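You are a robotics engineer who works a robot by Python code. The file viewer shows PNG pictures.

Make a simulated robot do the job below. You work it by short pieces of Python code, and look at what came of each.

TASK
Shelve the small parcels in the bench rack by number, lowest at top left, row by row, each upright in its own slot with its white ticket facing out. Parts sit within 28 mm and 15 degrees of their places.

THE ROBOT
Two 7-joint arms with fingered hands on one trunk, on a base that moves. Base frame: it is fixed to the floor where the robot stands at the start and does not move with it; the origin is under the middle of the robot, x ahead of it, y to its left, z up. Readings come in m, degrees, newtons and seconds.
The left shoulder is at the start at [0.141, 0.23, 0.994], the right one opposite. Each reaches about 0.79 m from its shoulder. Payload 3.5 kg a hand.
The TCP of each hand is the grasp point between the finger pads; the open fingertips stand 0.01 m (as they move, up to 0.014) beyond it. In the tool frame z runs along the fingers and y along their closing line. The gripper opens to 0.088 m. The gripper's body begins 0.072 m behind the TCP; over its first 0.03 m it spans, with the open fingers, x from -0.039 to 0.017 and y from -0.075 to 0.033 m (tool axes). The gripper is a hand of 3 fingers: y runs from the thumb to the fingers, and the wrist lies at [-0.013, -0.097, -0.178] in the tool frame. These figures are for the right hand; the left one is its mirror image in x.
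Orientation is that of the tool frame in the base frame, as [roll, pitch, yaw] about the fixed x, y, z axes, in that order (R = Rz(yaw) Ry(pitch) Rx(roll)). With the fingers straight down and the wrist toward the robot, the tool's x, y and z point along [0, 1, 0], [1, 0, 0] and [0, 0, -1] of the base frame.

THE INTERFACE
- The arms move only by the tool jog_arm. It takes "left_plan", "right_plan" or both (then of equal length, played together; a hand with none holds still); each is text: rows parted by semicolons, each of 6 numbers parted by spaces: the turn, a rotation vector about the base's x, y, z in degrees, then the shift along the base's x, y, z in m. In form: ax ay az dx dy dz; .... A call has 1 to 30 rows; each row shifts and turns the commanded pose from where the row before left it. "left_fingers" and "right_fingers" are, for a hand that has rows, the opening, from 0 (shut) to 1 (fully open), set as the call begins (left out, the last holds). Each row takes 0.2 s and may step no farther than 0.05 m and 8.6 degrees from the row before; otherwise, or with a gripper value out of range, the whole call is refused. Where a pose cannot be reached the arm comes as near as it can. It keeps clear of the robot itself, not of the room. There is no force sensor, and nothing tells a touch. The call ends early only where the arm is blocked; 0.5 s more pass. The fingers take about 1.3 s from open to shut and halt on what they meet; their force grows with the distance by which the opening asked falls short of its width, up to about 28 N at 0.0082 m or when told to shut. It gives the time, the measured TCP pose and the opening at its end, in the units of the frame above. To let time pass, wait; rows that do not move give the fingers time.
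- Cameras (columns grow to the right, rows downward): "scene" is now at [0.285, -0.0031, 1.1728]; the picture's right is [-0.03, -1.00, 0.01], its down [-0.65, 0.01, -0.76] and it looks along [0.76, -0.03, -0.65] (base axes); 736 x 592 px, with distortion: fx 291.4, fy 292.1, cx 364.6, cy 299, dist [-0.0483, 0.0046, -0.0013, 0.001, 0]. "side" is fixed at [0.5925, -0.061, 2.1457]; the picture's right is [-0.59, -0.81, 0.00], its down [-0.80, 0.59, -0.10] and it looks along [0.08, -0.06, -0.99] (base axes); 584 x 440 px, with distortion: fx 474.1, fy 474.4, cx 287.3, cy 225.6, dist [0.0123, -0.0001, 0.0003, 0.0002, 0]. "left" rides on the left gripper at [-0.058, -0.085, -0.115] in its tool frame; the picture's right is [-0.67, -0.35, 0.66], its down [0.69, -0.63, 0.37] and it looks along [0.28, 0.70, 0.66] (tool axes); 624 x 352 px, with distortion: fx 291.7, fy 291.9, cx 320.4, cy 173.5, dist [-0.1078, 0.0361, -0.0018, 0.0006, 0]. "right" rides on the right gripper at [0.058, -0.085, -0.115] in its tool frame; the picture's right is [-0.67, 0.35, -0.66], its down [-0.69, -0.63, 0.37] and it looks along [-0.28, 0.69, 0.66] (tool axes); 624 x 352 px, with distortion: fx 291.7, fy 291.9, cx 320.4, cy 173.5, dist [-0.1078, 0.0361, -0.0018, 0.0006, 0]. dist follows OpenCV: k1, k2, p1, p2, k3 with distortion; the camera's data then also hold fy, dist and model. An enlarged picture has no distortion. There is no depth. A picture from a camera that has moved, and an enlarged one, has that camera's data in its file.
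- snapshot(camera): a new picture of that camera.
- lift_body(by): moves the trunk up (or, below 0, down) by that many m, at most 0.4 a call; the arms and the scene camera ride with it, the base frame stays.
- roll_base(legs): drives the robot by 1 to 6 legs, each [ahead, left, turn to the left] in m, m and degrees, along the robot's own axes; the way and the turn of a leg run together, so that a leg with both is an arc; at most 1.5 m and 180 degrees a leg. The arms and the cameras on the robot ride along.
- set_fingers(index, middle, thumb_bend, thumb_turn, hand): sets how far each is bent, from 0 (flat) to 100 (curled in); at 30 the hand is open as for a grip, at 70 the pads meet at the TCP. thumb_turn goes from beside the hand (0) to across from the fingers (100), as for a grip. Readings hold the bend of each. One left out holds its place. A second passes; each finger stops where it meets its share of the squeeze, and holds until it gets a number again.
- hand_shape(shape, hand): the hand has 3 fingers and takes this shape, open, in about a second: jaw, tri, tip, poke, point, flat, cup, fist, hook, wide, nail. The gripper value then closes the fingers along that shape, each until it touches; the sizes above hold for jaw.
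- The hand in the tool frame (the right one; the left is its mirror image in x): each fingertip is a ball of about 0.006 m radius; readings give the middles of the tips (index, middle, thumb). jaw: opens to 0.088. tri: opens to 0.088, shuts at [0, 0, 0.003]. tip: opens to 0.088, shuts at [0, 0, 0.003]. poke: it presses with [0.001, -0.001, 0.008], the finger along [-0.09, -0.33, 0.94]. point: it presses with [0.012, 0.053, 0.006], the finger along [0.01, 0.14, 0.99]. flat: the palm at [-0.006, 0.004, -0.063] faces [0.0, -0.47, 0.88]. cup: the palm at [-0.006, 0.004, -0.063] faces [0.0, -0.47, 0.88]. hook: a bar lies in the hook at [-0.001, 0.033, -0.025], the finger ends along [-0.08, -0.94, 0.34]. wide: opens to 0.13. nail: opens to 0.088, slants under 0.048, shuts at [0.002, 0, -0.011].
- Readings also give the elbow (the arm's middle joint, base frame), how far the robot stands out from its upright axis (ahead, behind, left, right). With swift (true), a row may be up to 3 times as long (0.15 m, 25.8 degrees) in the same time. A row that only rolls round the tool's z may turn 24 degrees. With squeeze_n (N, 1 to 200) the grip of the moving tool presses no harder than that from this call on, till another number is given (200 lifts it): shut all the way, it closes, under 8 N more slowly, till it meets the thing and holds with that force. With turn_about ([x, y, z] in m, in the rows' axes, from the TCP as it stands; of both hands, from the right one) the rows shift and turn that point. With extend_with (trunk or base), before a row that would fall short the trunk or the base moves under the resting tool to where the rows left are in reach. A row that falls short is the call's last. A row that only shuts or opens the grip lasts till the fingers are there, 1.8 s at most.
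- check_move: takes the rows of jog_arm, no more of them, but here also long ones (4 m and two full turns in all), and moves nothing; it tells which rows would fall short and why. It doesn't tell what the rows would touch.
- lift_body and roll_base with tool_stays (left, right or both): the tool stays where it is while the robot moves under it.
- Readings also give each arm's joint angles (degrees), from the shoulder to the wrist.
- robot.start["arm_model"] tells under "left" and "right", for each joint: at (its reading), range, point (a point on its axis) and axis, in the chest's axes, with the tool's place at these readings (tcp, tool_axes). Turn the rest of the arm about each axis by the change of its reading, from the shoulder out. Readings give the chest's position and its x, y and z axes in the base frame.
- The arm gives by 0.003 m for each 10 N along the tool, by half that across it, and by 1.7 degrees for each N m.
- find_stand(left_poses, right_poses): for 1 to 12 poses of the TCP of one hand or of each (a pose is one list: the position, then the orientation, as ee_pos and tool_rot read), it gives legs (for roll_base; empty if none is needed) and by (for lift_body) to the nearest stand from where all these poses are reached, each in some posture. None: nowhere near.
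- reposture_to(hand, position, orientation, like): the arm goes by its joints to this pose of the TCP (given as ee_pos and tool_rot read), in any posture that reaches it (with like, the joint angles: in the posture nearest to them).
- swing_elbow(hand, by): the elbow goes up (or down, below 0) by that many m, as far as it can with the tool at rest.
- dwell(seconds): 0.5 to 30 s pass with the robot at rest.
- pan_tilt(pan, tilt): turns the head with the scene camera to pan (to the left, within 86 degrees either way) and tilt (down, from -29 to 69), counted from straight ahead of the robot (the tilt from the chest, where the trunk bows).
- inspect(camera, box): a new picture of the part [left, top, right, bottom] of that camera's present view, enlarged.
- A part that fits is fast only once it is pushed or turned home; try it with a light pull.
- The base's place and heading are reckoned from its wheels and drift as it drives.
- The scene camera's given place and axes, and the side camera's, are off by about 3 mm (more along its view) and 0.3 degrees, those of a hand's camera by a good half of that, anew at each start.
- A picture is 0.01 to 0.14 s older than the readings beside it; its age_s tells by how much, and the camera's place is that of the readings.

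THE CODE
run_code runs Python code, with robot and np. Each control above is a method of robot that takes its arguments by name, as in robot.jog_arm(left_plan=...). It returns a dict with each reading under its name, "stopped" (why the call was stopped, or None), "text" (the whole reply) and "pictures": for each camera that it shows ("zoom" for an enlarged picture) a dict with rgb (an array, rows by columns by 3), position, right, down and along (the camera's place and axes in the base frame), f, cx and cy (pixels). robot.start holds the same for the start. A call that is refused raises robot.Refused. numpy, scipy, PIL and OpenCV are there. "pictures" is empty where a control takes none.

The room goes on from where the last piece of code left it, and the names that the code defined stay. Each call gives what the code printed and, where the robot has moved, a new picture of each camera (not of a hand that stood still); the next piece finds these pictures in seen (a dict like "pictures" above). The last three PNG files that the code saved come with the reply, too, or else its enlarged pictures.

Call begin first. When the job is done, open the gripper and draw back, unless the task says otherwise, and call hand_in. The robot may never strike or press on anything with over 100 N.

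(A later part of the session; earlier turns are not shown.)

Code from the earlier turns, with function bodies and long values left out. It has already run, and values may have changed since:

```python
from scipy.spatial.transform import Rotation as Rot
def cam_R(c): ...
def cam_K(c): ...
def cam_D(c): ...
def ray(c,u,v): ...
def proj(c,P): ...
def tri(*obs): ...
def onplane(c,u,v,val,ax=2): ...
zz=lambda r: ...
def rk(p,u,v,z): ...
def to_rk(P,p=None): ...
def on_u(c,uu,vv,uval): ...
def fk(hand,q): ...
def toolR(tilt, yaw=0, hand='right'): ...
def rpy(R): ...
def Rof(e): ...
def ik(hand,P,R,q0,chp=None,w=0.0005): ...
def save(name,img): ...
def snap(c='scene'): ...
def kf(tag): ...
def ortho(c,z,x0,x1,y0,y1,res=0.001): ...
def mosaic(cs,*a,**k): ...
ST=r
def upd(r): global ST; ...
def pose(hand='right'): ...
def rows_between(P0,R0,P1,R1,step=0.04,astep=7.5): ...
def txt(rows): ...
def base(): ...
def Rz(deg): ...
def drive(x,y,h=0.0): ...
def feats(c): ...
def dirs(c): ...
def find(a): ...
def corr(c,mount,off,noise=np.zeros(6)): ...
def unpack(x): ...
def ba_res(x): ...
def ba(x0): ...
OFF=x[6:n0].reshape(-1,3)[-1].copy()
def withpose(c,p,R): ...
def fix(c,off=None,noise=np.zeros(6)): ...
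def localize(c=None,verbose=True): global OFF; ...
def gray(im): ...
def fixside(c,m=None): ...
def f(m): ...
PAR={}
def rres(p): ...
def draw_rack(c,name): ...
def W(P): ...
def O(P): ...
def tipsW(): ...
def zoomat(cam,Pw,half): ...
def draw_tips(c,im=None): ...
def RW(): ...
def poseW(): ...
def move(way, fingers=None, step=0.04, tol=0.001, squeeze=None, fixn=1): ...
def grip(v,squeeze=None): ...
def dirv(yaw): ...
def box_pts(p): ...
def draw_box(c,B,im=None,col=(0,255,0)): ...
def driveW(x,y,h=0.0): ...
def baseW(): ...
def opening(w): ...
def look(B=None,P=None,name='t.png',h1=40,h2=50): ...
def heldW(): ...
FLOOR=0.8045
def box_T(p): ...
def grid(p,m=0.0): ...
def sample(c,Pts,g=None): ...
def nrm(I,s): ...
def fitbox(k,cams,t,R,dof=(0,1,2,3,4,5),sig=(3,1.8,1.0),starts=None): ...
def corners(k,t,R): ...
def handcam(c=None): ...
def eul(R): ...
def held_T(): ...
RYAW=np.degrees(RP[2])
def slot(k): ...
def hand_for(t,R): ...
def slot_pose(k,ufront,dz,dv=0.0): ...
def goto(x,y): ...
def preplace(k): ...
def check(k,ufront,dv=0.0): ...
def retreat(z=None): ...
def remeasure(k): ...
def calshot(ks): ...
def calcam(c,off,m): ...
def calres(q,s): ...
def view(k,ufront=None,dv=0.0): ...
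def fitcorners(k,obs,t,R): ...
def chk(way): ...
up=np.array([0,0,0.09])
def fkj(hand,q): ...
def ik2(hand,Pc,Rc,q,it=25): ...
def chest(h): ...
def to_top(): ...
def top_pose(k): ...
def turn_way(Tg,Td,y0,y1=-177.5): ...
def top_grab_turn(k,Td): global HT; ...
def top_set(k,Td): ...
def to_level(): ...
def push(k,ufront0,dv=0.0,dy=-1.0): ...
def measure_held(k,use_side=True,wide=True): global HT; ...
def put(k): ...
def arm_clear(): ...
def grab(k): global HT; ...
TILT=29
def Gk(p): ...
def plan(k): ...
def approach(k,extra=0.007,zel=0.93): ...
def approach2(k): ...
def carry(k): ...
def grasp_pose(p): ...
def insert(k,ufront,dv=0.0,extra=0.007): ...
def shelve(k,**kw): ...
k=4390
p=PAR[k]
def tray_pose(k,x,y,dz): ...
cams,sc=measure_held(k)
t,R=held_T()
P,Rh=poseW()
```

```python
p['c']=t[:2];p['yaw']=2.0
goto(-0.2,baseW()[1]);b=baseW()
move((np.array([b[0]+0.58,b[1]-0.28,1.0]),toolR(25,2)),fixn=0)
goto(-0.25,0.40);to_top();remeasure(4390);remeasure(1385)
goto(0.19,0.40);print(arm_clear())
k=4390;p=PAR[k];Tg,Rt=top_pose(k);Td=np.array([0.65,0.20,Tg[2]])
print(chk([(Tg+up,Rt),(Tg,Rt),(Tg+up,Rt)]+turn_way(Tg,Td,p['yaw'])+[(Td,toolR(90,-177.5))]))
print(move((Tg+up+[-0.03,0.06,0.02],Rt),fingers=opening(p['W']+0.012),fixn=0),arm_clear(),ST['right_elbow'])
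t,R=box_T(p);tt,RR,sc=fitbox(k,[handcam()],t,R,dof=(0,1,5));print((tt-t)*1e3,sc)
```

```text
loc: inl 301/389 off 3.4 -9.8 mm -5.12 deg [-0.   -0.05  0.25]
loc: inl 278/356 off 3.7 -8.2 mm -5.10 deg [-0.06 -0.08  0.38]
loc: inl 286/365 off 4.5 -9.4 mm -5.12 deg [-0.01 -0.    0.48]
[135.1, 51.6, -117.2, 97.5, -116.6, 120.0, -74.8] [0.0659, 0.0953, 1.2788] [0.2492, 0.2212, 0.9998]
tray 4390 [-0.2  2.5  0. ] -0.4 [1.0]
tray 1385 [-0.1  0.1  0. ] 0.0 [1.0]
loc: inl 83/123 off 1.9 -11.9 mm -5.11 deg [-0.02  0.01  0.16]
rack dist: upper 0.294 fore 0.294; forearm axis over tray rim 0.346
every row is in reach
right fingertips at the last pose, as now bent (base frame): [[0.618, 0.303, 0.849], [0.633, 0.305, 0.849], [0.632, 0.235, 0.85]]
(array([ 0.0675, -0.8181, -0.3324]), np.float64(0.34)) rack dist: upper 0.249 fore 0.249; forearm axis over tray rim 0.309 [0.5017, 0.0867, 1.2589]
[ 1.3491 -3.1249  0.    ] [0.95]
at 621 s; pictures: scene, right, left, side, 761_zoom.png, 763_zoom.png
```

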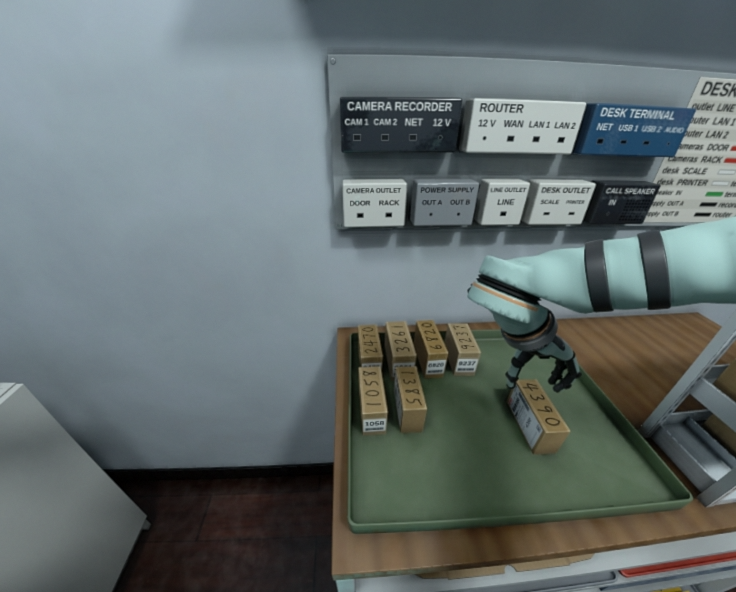

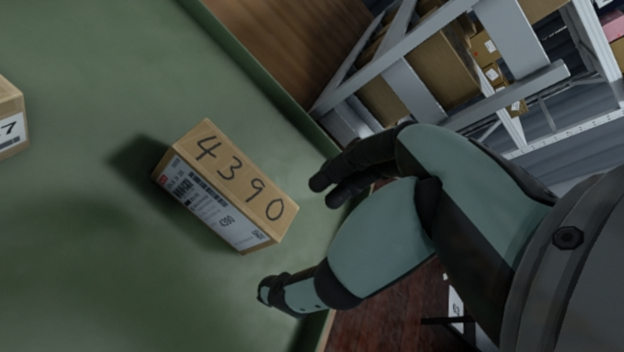

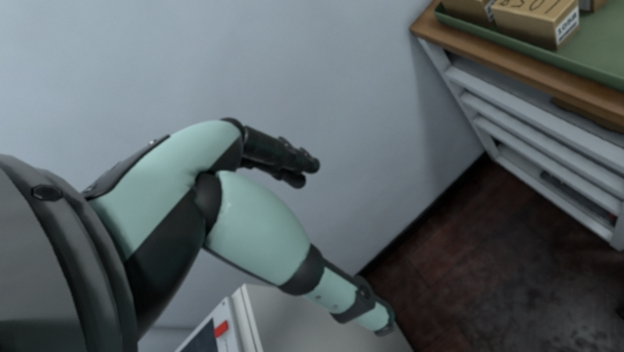

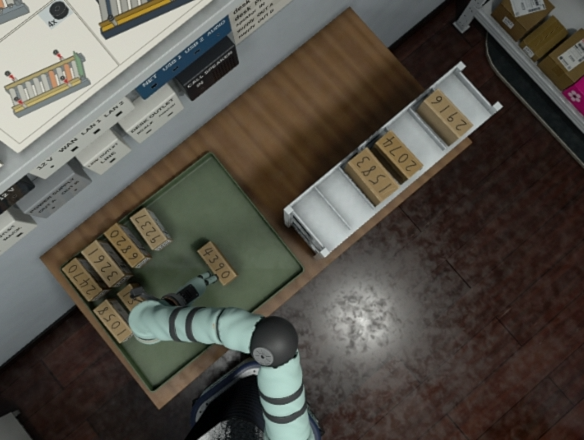

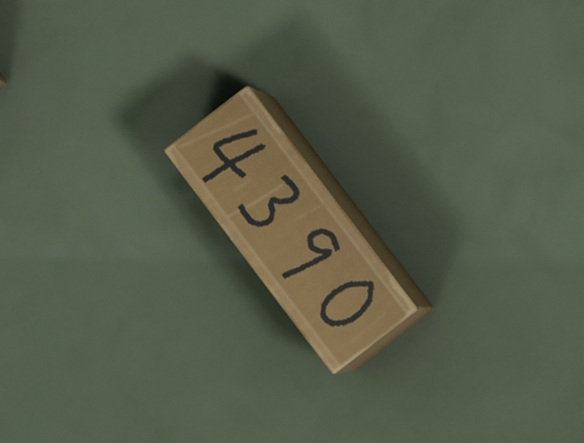

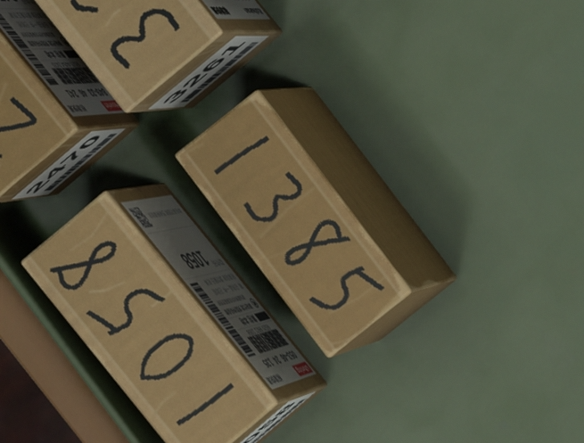

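```python
OFF[:2]-=(tt-t)[:2]*0.8
print(move([(Tg+up,Rt),(Tg+[0,0,0.04],Rt,0.02)]),arm_clear())
top_grab_turn(k,Td);print(arm_clear())
B=corners(k,*held_T());look(B,P=B.mean(0),h1=60,h2=80)
```

```text
(array([ 0.7477, -1.133 ,  0.6676]), np.float64(0.66)) rack dist: upper 0.205 fore 0.205; forearm axis over tray rim 0.239
(array([-0.5523,  0.367 ,  1.2676]), np.float64(0.1))
width 0.038
(array([-2.3114,  1.3568,  1.1676]), np.float64(0.41)) 0.0321
[91.6, 82.2, -77.2, 109.3, -69.8, 68.6, 105.2] [0.4544, -0.0345, 1.1515]
rack dist: upper 0.148 fore 0.139; forearm axis over tray rim 0.289
at 635 s; pictures: scene, right, side, t.png
```

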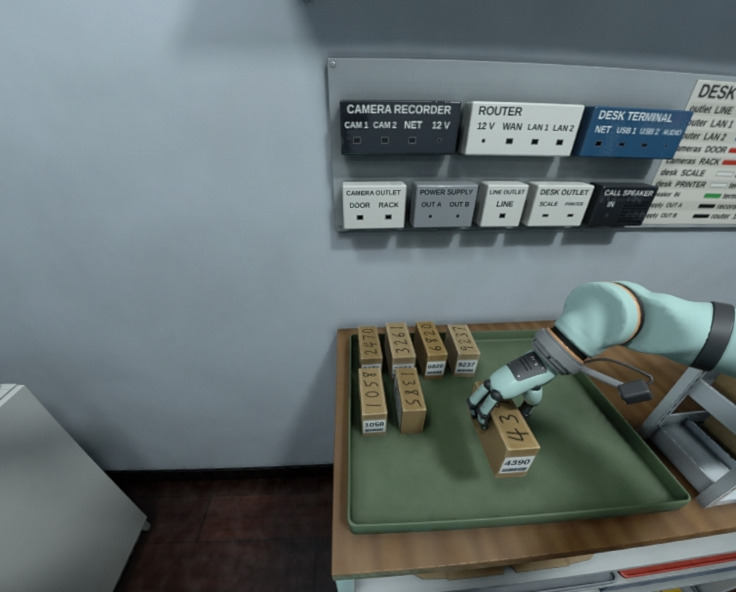

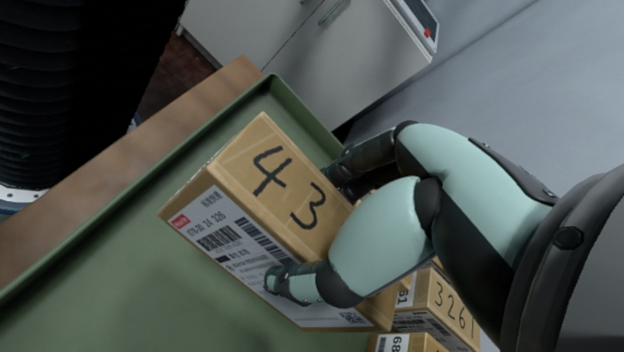

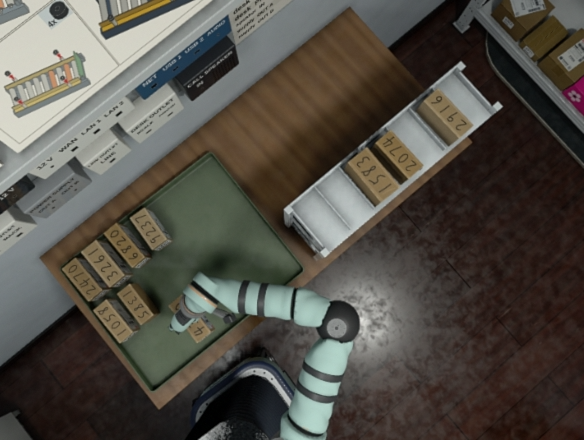

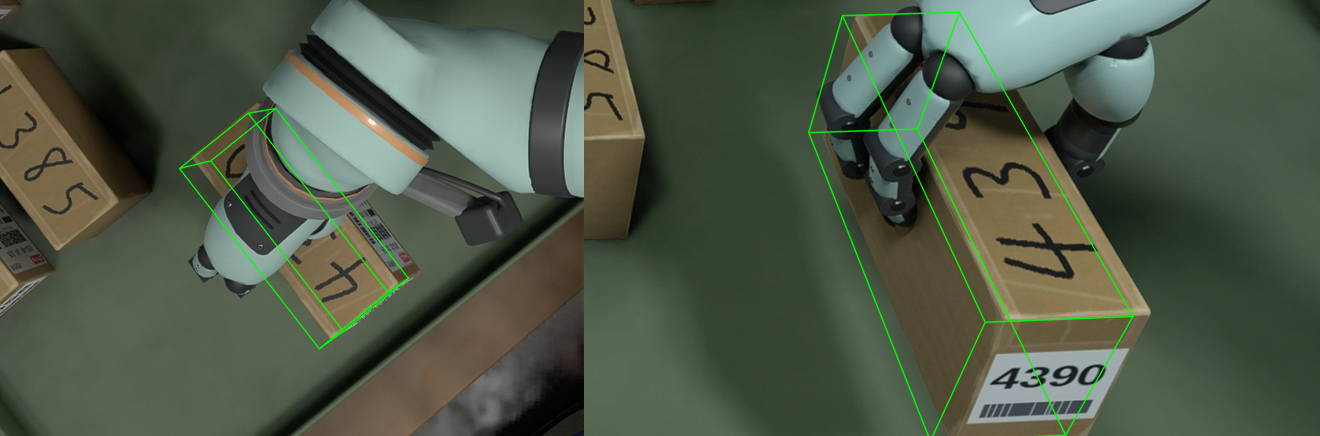

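```python
top_set(k,Td)
localize()
k=1385;p=PAR[k];Tg,Rt=top_pose(k);Td=np.array([0.64,0.305,Tg[2]])
print(chk([(Tg+up,Rt),(Tg,Rt),(Tg+up,Rt)]+turn_way(Tg,Td,p['yaw'])+[(Td,toolR(90,-177.5))]))
print(move((Tg+up+[-0.05,0.02,0.0],Rt),fingers=opening(p['W']+0.010),fixn=0),arm_clear())
t,R=box_T(p);tt,RR,sc=fitbox(k,[handcam()],t,R,dof=(0,1,5));print((tt-t)*1e3,sc)
print(move([(Tg+up,Rt),(Tg+[0,0,0.036],Rt,0.02)]),ST['right_joint angles'])
c=zoomat('scene',Tg,45);h=handcam();save('t.png',np.hstack([draw_box(h,box_pts(p)),draw_tips(c,draw_box(c,box_pts(p)))[118:470]]))
```

```text
(array([-1.0114, -1.1432, -0.6324]), np.float64(0.43)) (array([-0.8114, -0.2432, -0.5324]), np.float64(0.58)) [0.4648, -0.0339, 1.1212]
loc: inl 119/185 off 2.0 -11.8 mm -5.12 deg [-0.01  0.01  0.05]
every row is in reach
right fingertips at the last pose, as now bent (base frame): [[0.598, 0.407, 0.849], [0.613, 0.409, 0.85], [0.612, 0.339, 0.85]]
(array([ 0.2641,  1.5424, -1.1915]), np.float64(0.26)) rack dist: upper 0.359 fore 0.365; forearm axis over tray rim 0.291
[ 1.3083 -1.6071  0.    ] [0.96]
(array([-0.0215, -0.7005,  0.4085]), np.float64(0.24)) [119.7, 23.3, -113.6, 66.7, -115.3, 116.1, -72.0]
at 650 s; pictures: scene, right, side, t.png
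```

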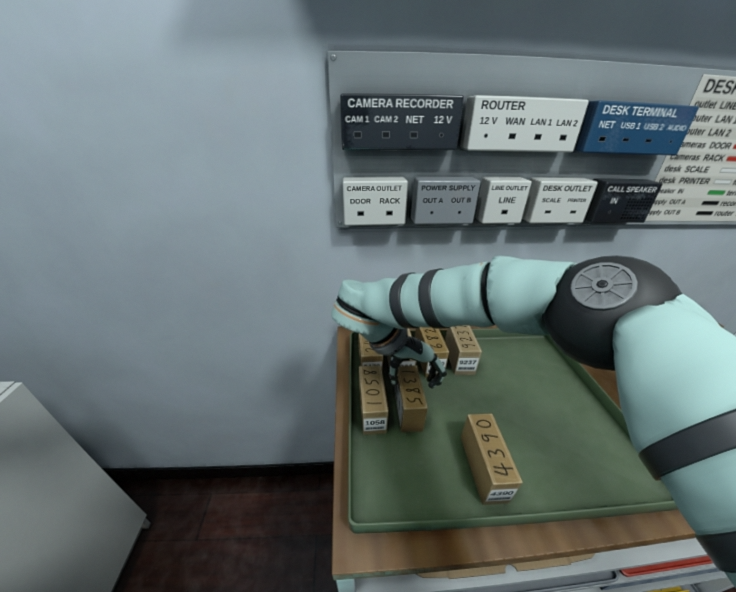

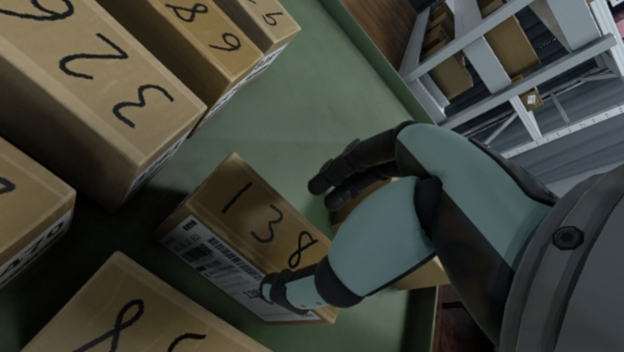

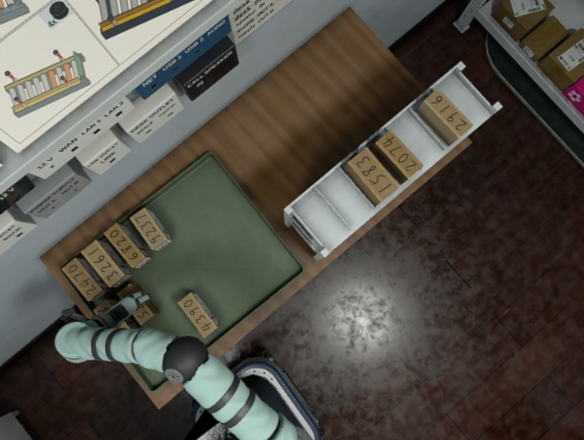

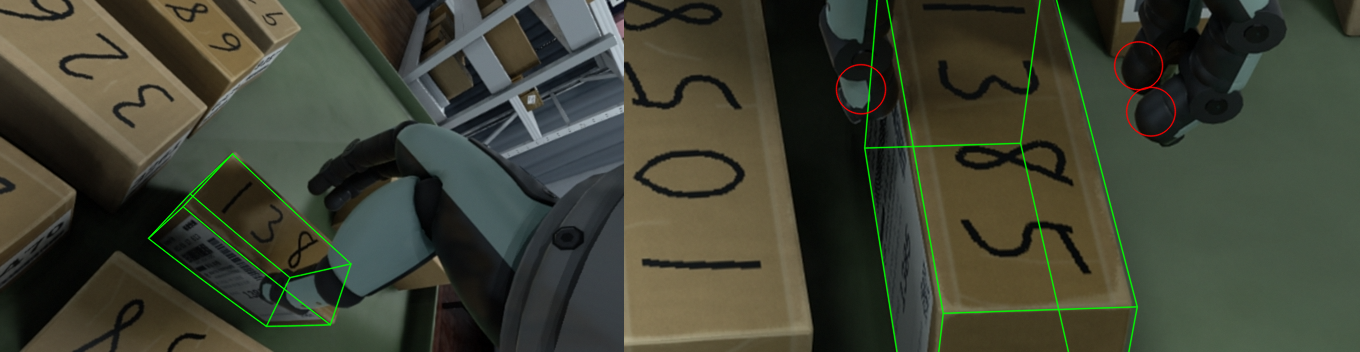

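```python
top_grab_turn(k,Td);print(arm_clear())
B=corners(k,*held_T());look(B,P=B.mean(0),h1=60,h2=80)
```

```text
(array([ 0.4785, -0.1005, -0.4915]), np.float64(0.34))
width 0.0343
(array([-2.0487, -0.733 , -0.1915]), np.float64(0.08)) 0.0331
[81.2, 63.6, -56.3, 112.3, -93.0, 75.4, 129.4] [0.5111, 0.0177, 1.0861]
rack dist: upper 0.126 fore 0.126; forearm axis over tray rim 0.256
at 662 s; pictures: scene, right, side, t.png
```

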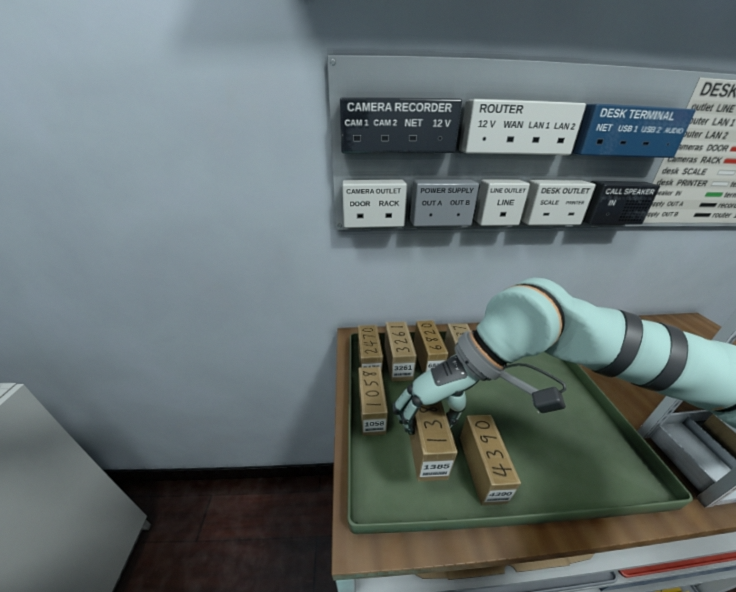

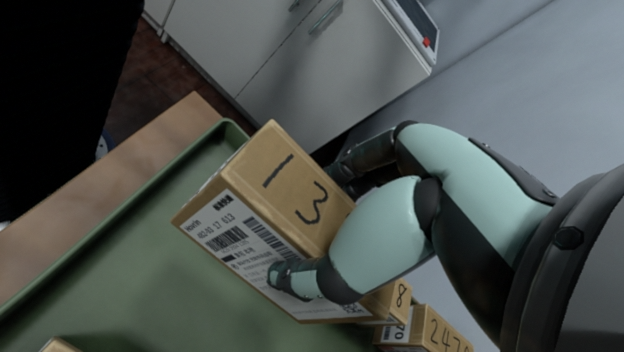

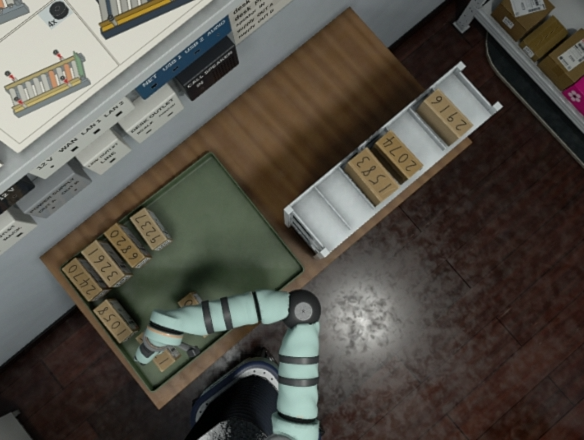

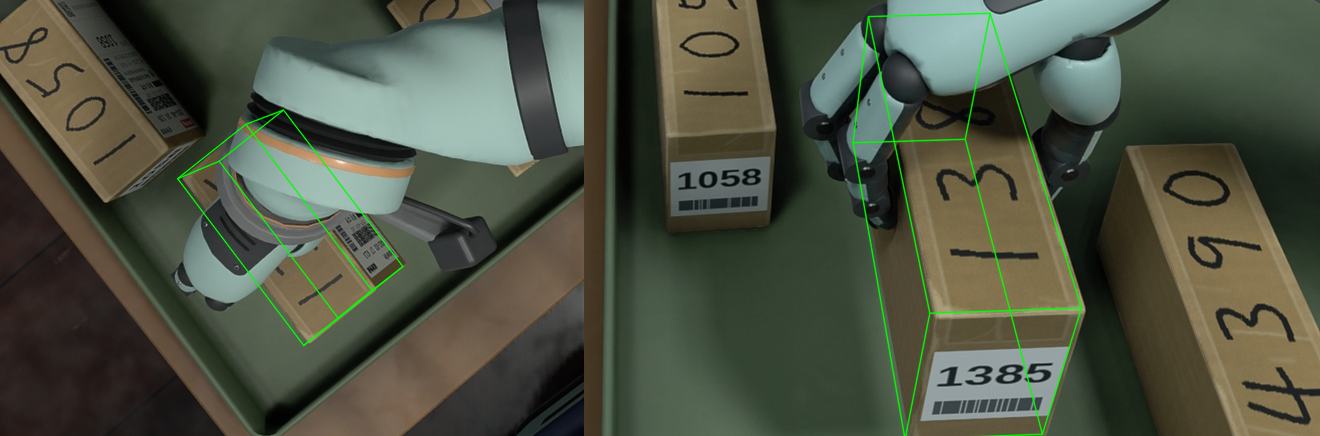

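```python
def remeasure(k):
    p=PAR[k];t,R=box_T(p);c=zoomat('side',t,45)
    st=[(a,b,0) for a in (-8,-4,0,4,8) for b in (-8,-4,0,4,8)]
    tt,RR,sc=fitbox(k,[c],t,R,dof=(0,1,5),starts=st);print('tray',k,((tt-t)*1e3).round(1),round(eul(RR)[2]-p['yaw'],1),sc)
    assert sc[0]>0.85
    p['c']=tt[:2];p['yaw']=float(Rot.from_matrix(RR).as_euler('xyz',degrees=True)[2])
top_set(k,Td);to_level();upd(robot.swing_elbow(hand='right',by=-0.24));remeasure(4390);remeasure(1385);print(ST['right_joint angles'],ST['right_elbow'],PAR[4390],PAR[1385])
```

```text
(array([-0.2487,  0.167 , -0.8915]), np.float64(0.2)) (array([ 2.4513, -0.833 , -0.1915]), np.float64(0.39)) [0.5073, 0.021, 1.0426]
loc: inl 271/340 off 4.7 -10.6 mm -5.23 deg [-0.01 -0.03  0.15]
[58.0, 54.0, -36.2, 122.9, 121.0, 150.9, -94.0] [0.0424, -0.0195, 0.9842] [0.3165, 0.1589, 0.9993]
tray 4390 [-0.8 -8.2  0. ] -0.1 [1.0]
tray 1385 [-1.8 -3.   0. ] 1.1 [0.99]
[43.7, 4.7, 1.2, 122.0, 100.3, 117.9, -124.2] [-0.0111, 0.172, 0.8416] {'c': array([0.6479, 0.1921]), 'top': np.float64(0.870632412350187), 'L': np.float64(0.11490275587545133), 'W': np.float64(0.04376140499268123), 'yaw': 2.0305088594147565, 'top0': np.float64(0.870632412350187)} {'c': array([0.6411, 0.3008]), 'top': np.float64(0.8740914698314374), 'L': np.float64(0.10412251486906941), 'W': np.float64(0.042576758367456446), 'yaw': 2.959627533969257, 'top0': np.float64(0.8740914698314374)}
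at 683 s; pictures: scene, right, left, side, 817_zoom.png, 819_zoom.png
```

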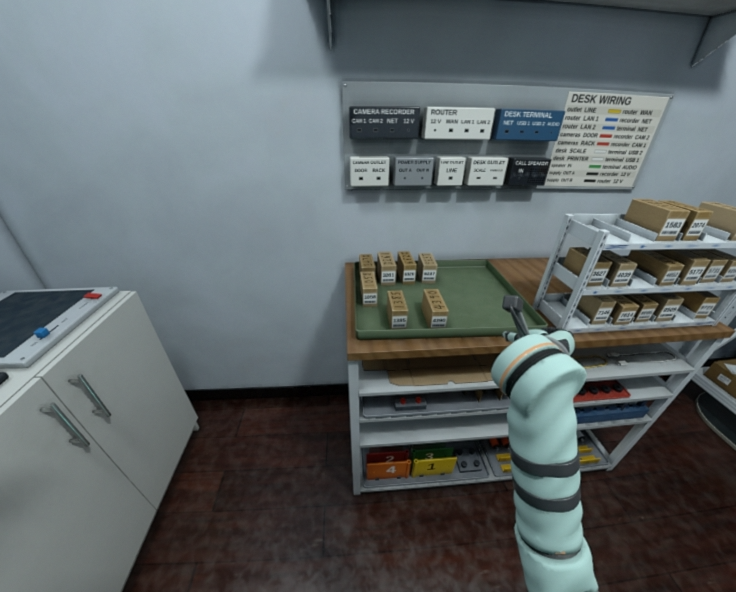

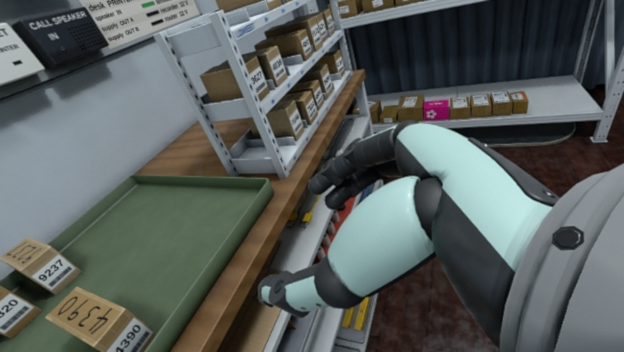

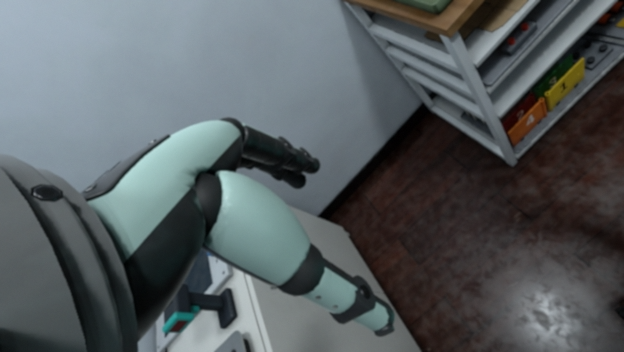

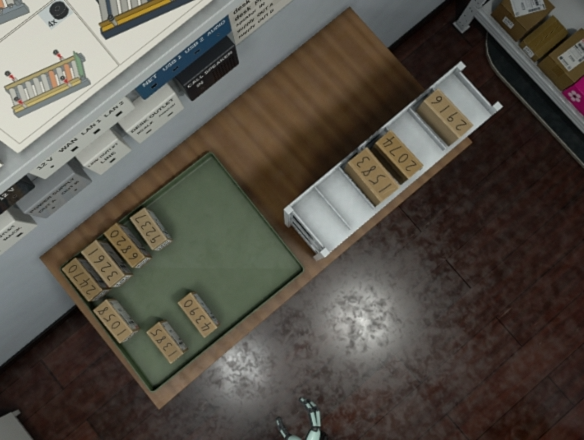

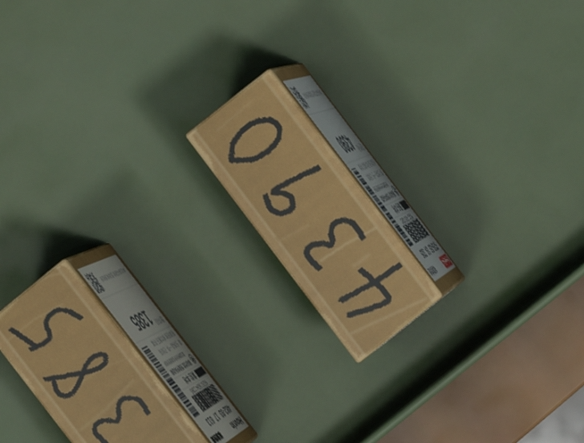

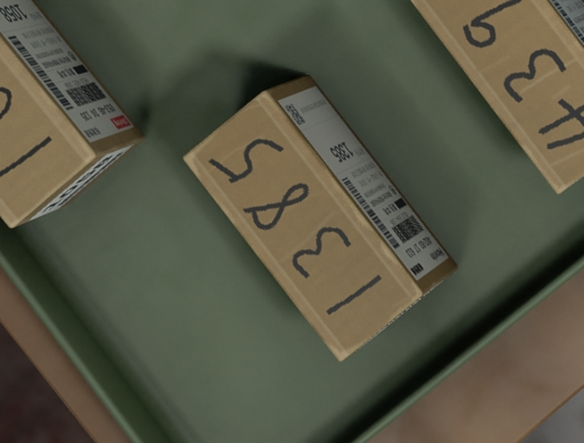

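```python
upd(robot.swing_elbow(hand='right',by=0.04));print(ST['right_joint angles'])
shelve(4390)
```

```text
[45.9, 27.2, -13.0, 122.0, 102.6, 139.0, -117.0]
tray 4390 [ 0.  -0.1  0. ] -0.0 [1.0]
loc: inl 267/344 off 4.7 -11.5 mm -5.24 deg [-0.02  0.03 -0.71]
rack dist: upper 0.479 fore 0.461; forearm axis over tray rim 9.000 [0.1593, 0.1452, 0.8543]
pre (array([ 0.4694, -0.2355,  0.5355]), np.float64(0.52)) rack dist: upper 0.478 fore 0.449; forearm axis over tray rim 9.000 [0.166, 0.1552, 0.8518]
hand cam sees [ 2.5 -0.   1.6] [0.97]
at [ 0.8 -0.4  0.6] width 0.0331 W 0.0438
held 4390 d [ 2.4 -1.3 -0.6] rpy [0.8 1.9 2.5] [0.98, 1.0] side-hand [-2.4 -1.2]
loc: inl 345/443 off 3.5 -8.1 mm -5.30 deg [-0.01 -0.01 -0.07]
(array([-1.7241, -0.9378,  1.0411]), np.float64(0.21))
held 4390 d [ 1.9  0.6 -0.5] rpy [-1.4  1.5  4.5] [0.98, 0.99] side-hand [-0.9  1.4]
in [-0.2  1.2  0.4] down [ 0.2 -0.4 -1.2] open 0.052
push [0.9 2.9 0.5]
[41.0, 23.2, -9.3, 113.8, 116.0, 107.6, -92.3] [0.1965, -0.3603, 0.8514] 1.0905
at 712 s; pictures: scene, right, left, side, t.png
```

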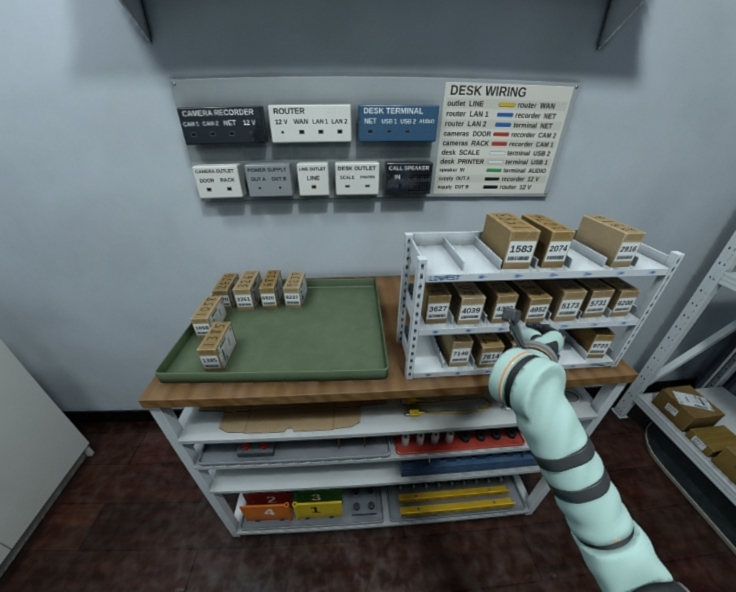

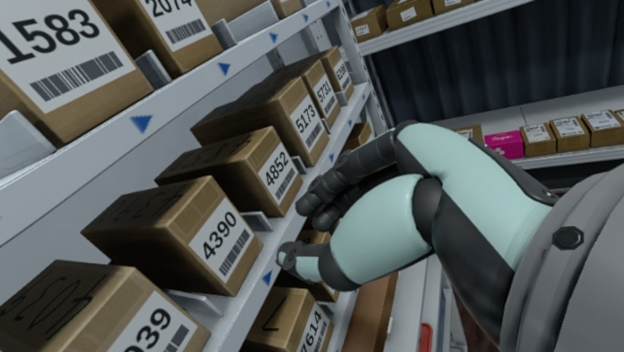

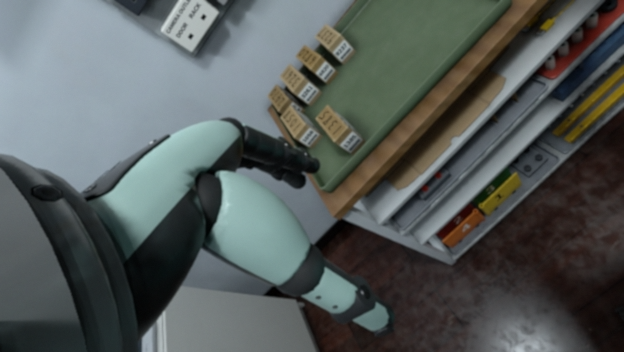

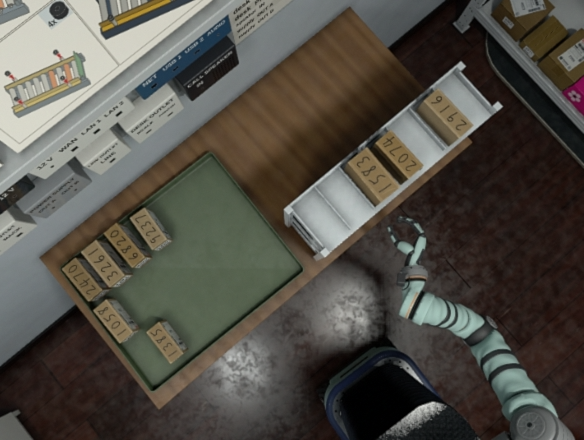

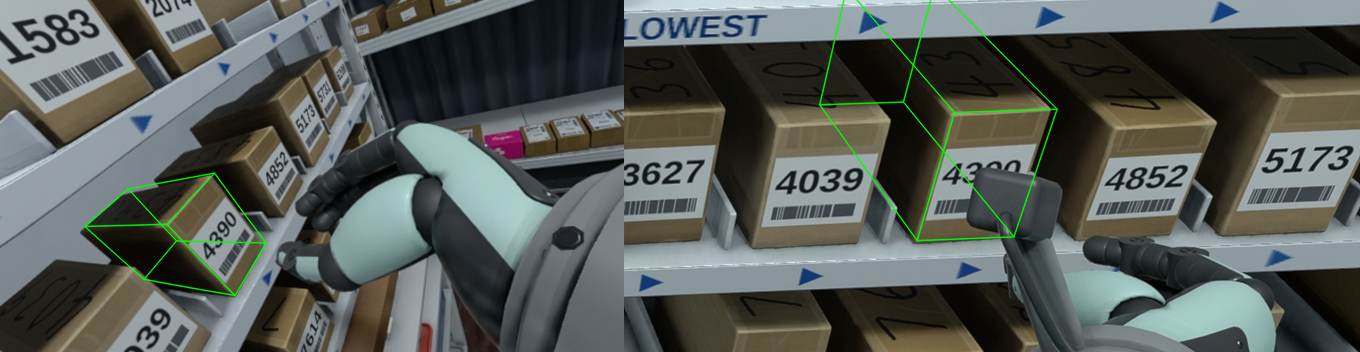

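```python
shelve(1385)
```

```text
tray 1385 [0. 0. 0.] 0.0 [0.99]
loc: inl 267/337 off 4.8 -14.3 mm -5.39 deg [ 0.01 -0.03 -0.29]
rack dist: upper 0.535 fore 0.534; forearm axis over tray rim 9.000 [0.1528, 0.2426, 0.847]
pre (array([-1.6539, -0.3385,  0.1355]), np.float64(0.38)) rack dist: upper 0.530 fore 0.526; forearm axis over tray rim 9.000 [0.1619, 0.2464, 0.8505]
hand cam sees [-1.   0.   0.1] [0.97]
at [ 1.1 -0.4 -0.6] width 0.0324 W 0.0426
held 1385 d [ 1.1 -0.9 -0.9] rpy [0.4 3.9 3.7] [0.97, 0.99] side-hand [ 1.8 -1.8]
loc: inl 331/420 off 5.4 -10.1 mm -5.62 deg [ 0.    0.01 -0.01]
(array([-0.9403, -2.9985, -0.2105]), np.float64(0.53))
held 1385 d [2.5 0.7 0.3] rpy [-0.3  0.6  4. ] [0.96, 0.99] side-hand [-0.7  1.3]
in [ 0.8  1.4 -0.3] down [-1.5 -1.7  1.1] open 0.0509
push [-2.3  3.3 -0.1]
[58.6, 19.2, -1.3, 114.6, 106.2, 125.3, -119.2] [0.2573, -0.2475, 0.9096] 1.0903
at 745 s; pictures: scene, right, left, side, t.png
```

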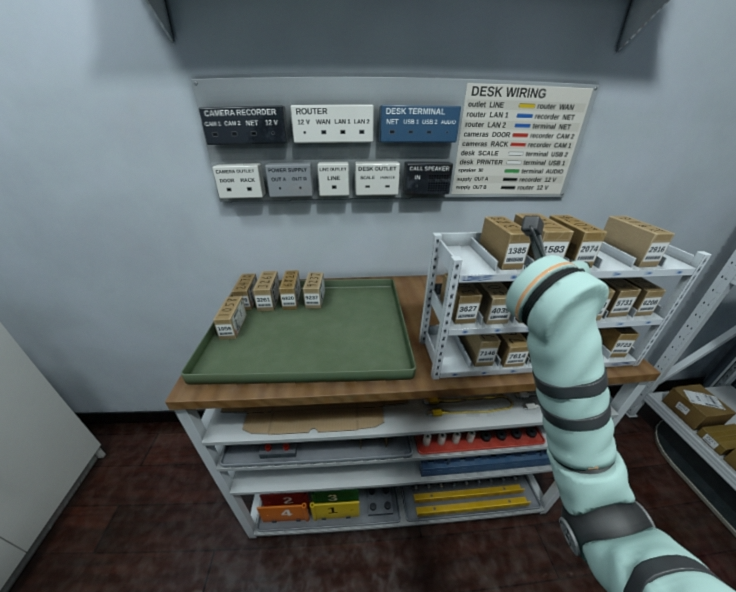

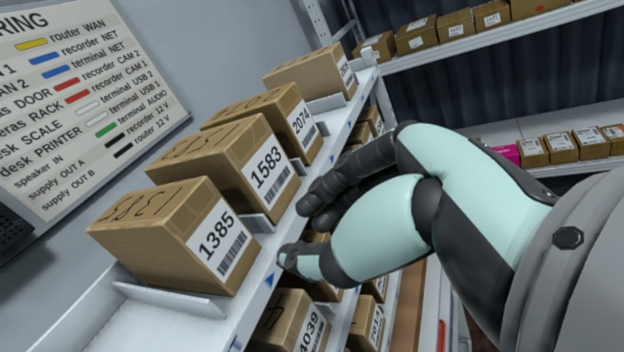

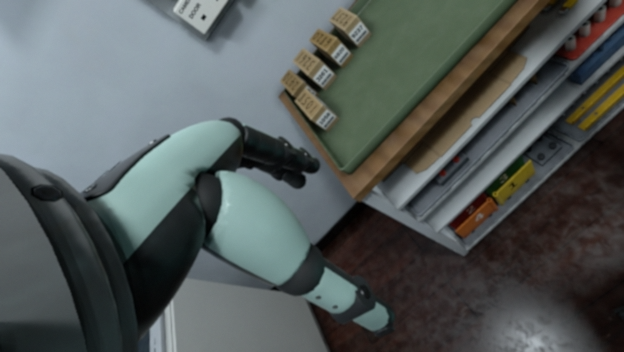

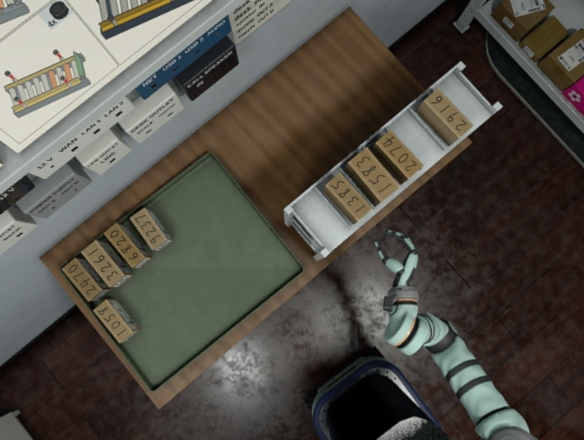

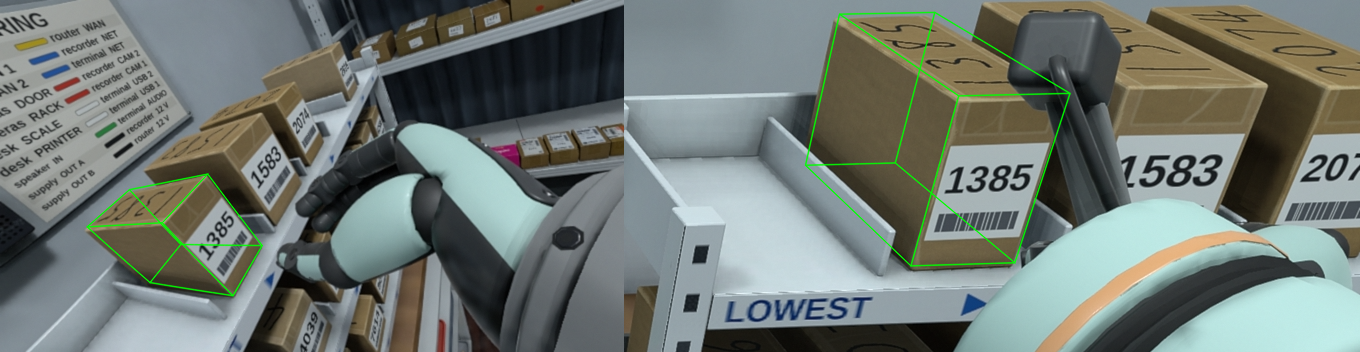

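```python
shelve(1058)
```

```text
tray 1058 [-0.1 -0.1  0. ] 0.1 [1.0]
loc: inl 192/254 off 4.2 -13.5 mm -5.83 deg [-0.02  0.02 -1.44]
rack dist: upper 0.469 fore 0.469; forearm axis over tray rim 9.000 [0.2967, 0.2956, 0.8605]
pre (array([ 0.4496, -1.4117, -0.7645]), np.float64(0.31)) rack dist: upper 0.462 fore 0.462; forearm axis over tray rim 0.114 [0.3093, 0.2959, 0.8688]
hand cam sees [ 1.5  1.4 -0.7] [0.97]
at [0.4 0.8 0.2] width 0.0338 W 0.0438
held 1058 d [-0.4 -1.5  0.6] rpy [0.1 1.7 5.4] [0.97, 0.99] side-hand [-0.6 -0.9]
loc: inl 313/408 off 0.9 -7.9 mm -6.03 deg [ 0.   -0.01 -0.12]
(array([-0.7   , -2.1572, -2.2591]), np.float64(0.29))
held 1058 d [ 3.   1.7 -1.1] rpy [-0.1  3.3  4. ] [0.97, 1.0] side-hand [-0.4  1.3]
in [ 1.2 -0.6 -0.9] down [-1.5  0.5  0.3] open 0.053
push [ 0.9 -0.7  0.3]
[57.4, 16.9, 1.9, 116.9, 105.8, 123.8, -121.9] [0.2561, -0.1626, 0.9053] 1.0891
at 780 s; pictures: scene, right, left, side, t.png
```

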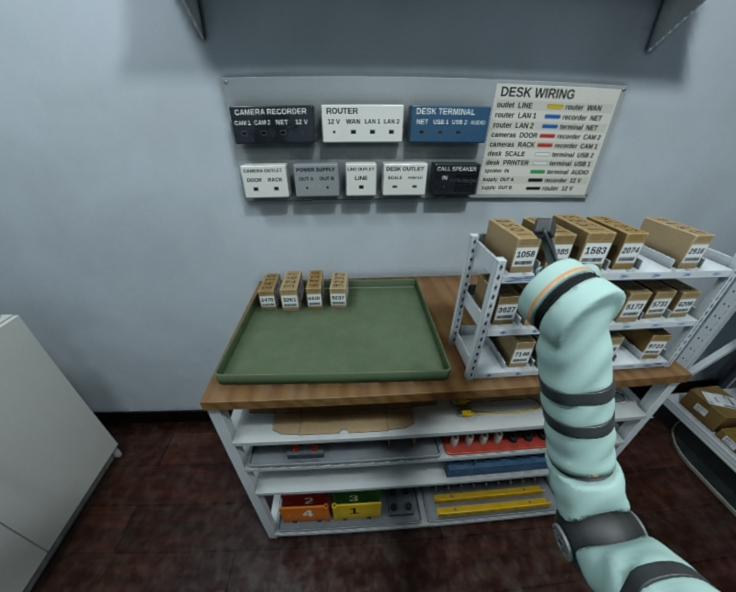

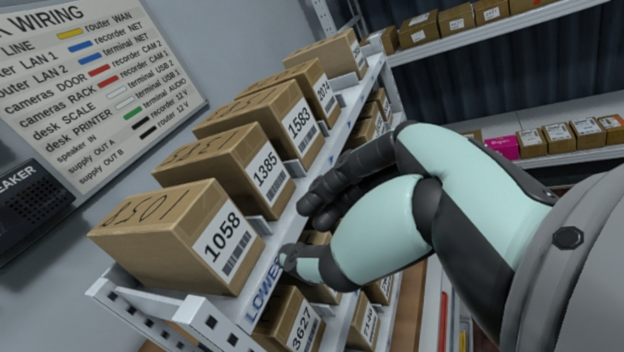

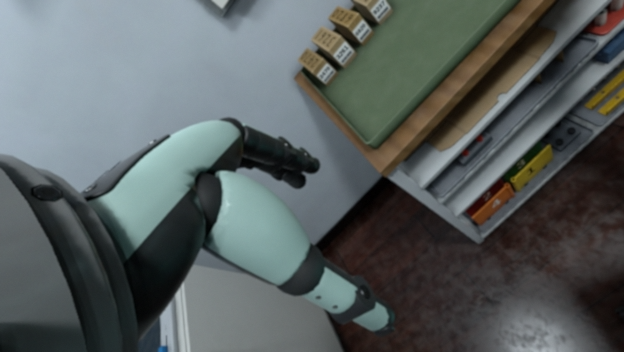

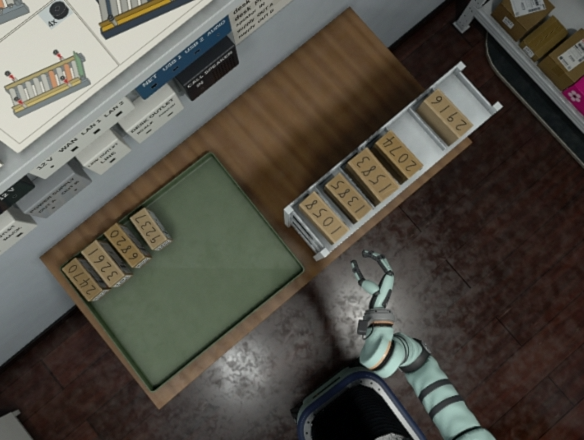

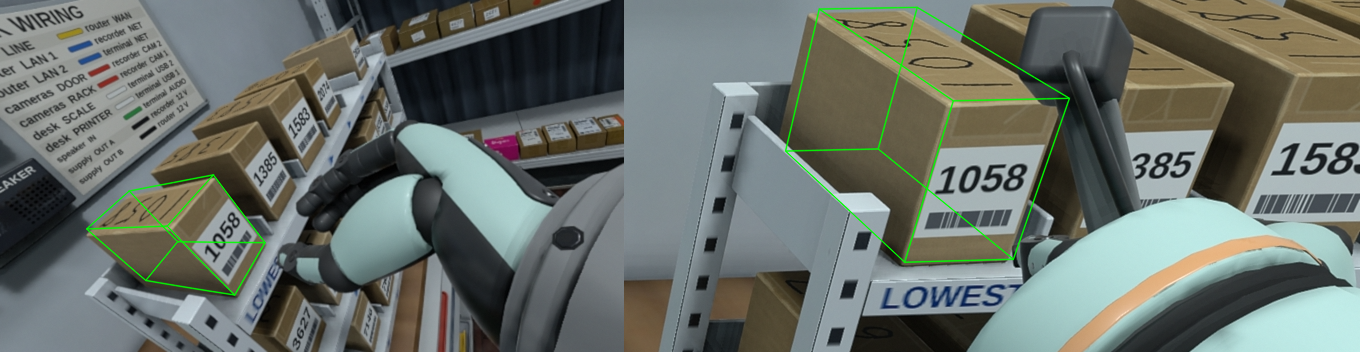

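```python
shelve(9237)
```

```text
tray 9237 [-0.1  0.   0. ] 0.0 [1.0]
loc: inl 130/190 off -3.6 -9.1 mm -6.40 deg [-0.05  0.15 -0.21]
rack dist: upper 0.221 fore 0.221; forearm axis over tray rim 0.088 [0.4665, 0.1075, 0.8977]
pre (array([-0.342 , -0.3376,  0.0355]), np.float64(0.35)) rack dist: upper 0.242 fore 0.242; forearm axis over tray rim 0.066 [0.4652, 0.1314, 0.8868]
hand cam sees [3.4 0.8 0.5] [0.97]
at [-1.7  1.9  0.7] width 0.037 W 0.0485
held 9237 d [ 2.2  1.4 -2.3] rpy [-0.6  4.6  0.3] [0.97, 1.0] side-hand [-3.3 -0.1]
loc: inl 300/402 off -6.6 -1.1 mm -6.89 deg [-0.01 -0.    0.11]
(array([-1.8739, -0.4395, -1.7563]), np.float64(0.28))
held 9237 d [ 3.9 -1.3 -0.6] rpy [1.1 0.7 3.8] [0.96, 1.0] side-hand [ 0.4 -0.7]
in [0.5 0.1 1. ] down [-0.1  0.7 -1.1] open 0.0585
push [-1.1  0.7  1. ]
[38.8, 34.9, -30.4, 99.2, 121.8, 98.2, -57.3] [0.2305, -0.621, 0.8696] 1.0921
at 816 s; pictures: scene, right, left, side, t.png
```

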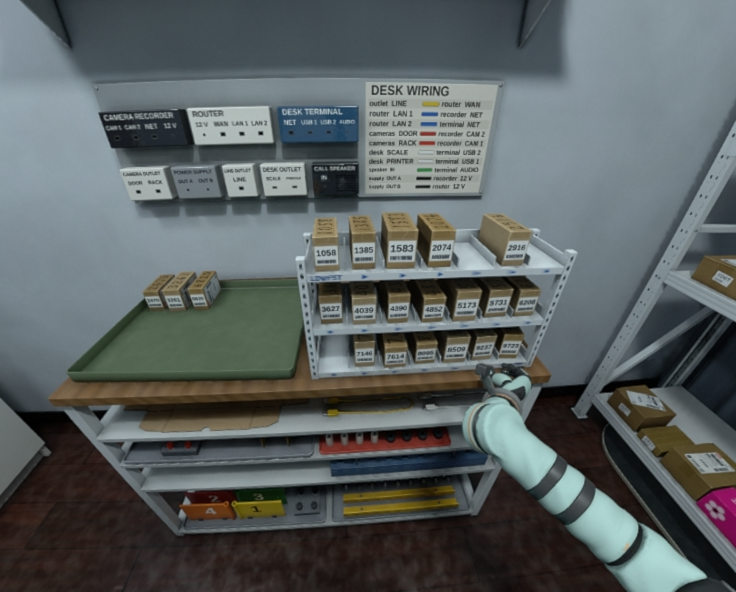

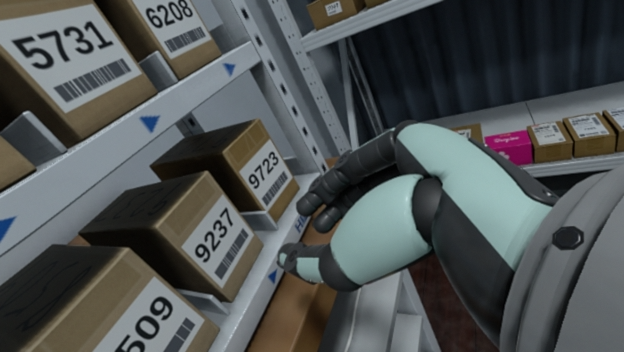

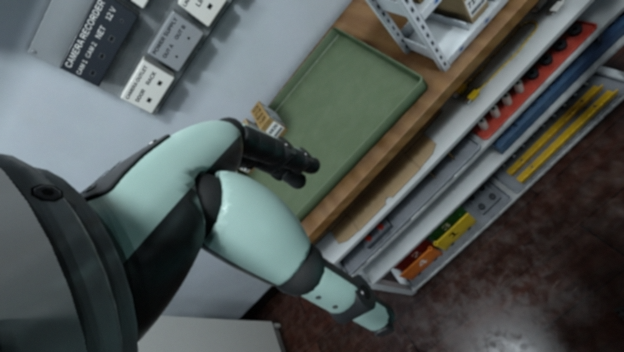

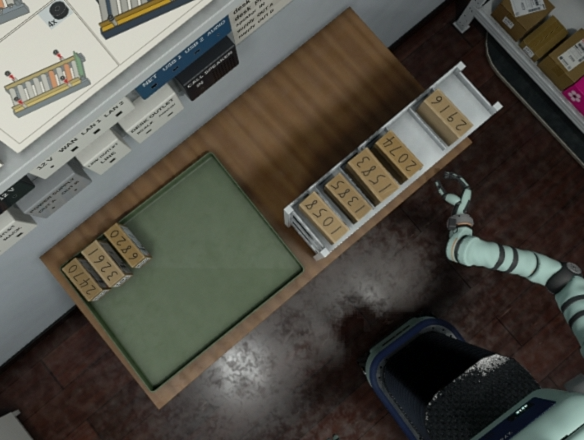

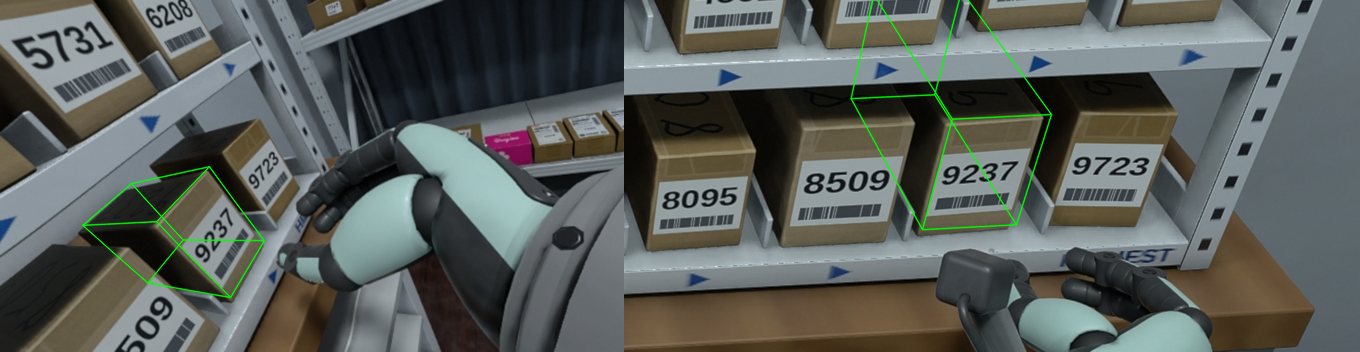

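```python
shelve(6820)
```

```text
tray 6820 [-0.1 -0.1  0. ] 0.1 [1.0]
loc: inl 70/117 off -5.0 -8.7 mm -7.03 deg [-0.05  0.1   0.12]
rack dist: upper 0.290 fore 0.290; forearm axis over tray rim 0.090 [0.4412, 0.178, 0.8916]
pre (array([-0.9368, -0.6818,  0.2355]), np.float64(0.32)) rack dist: upper 0.310 fore 0.310; forearm axis over tray rim 0.065 [0.4425, 0.2015, 0.88]
hand cam sees [2.  0.4 1.1] [0.96]
at [1.3 1.9 0.2] width 0.0333 W 0.0435
held 6820 d [ 1.6 -0.5 -1.1] rpy [0.5 2.  4.3] [0.96, 0.99] side-hand [-0.6 -1. ]
loc: inl 337/433 off -5.9 -4.0 mm -7.46 deg [-0.02  0.02  0.27]
(array([-1.4207,  1.7243,  0.9604]), np.float64(0.13))
held 6820 d [ 0.9  0.1 -0.9] rpy [-0.4  1.5  4.3] [0.96, 0.97] side-hand [-0.3  1.1]
in [-0.2 -1.  -0.9] down [ 0.9 -0.7  1.2] open 0.0515
push [-0.2  0.  -1.9]
[35.5, 40.1, -32.3, 106.7, 121.0, 103.2, -56.9] [0.1806, -0.2856, 0.8731] 1.0902
at 850 s; pictures: scene, right, left, side, t.png
```

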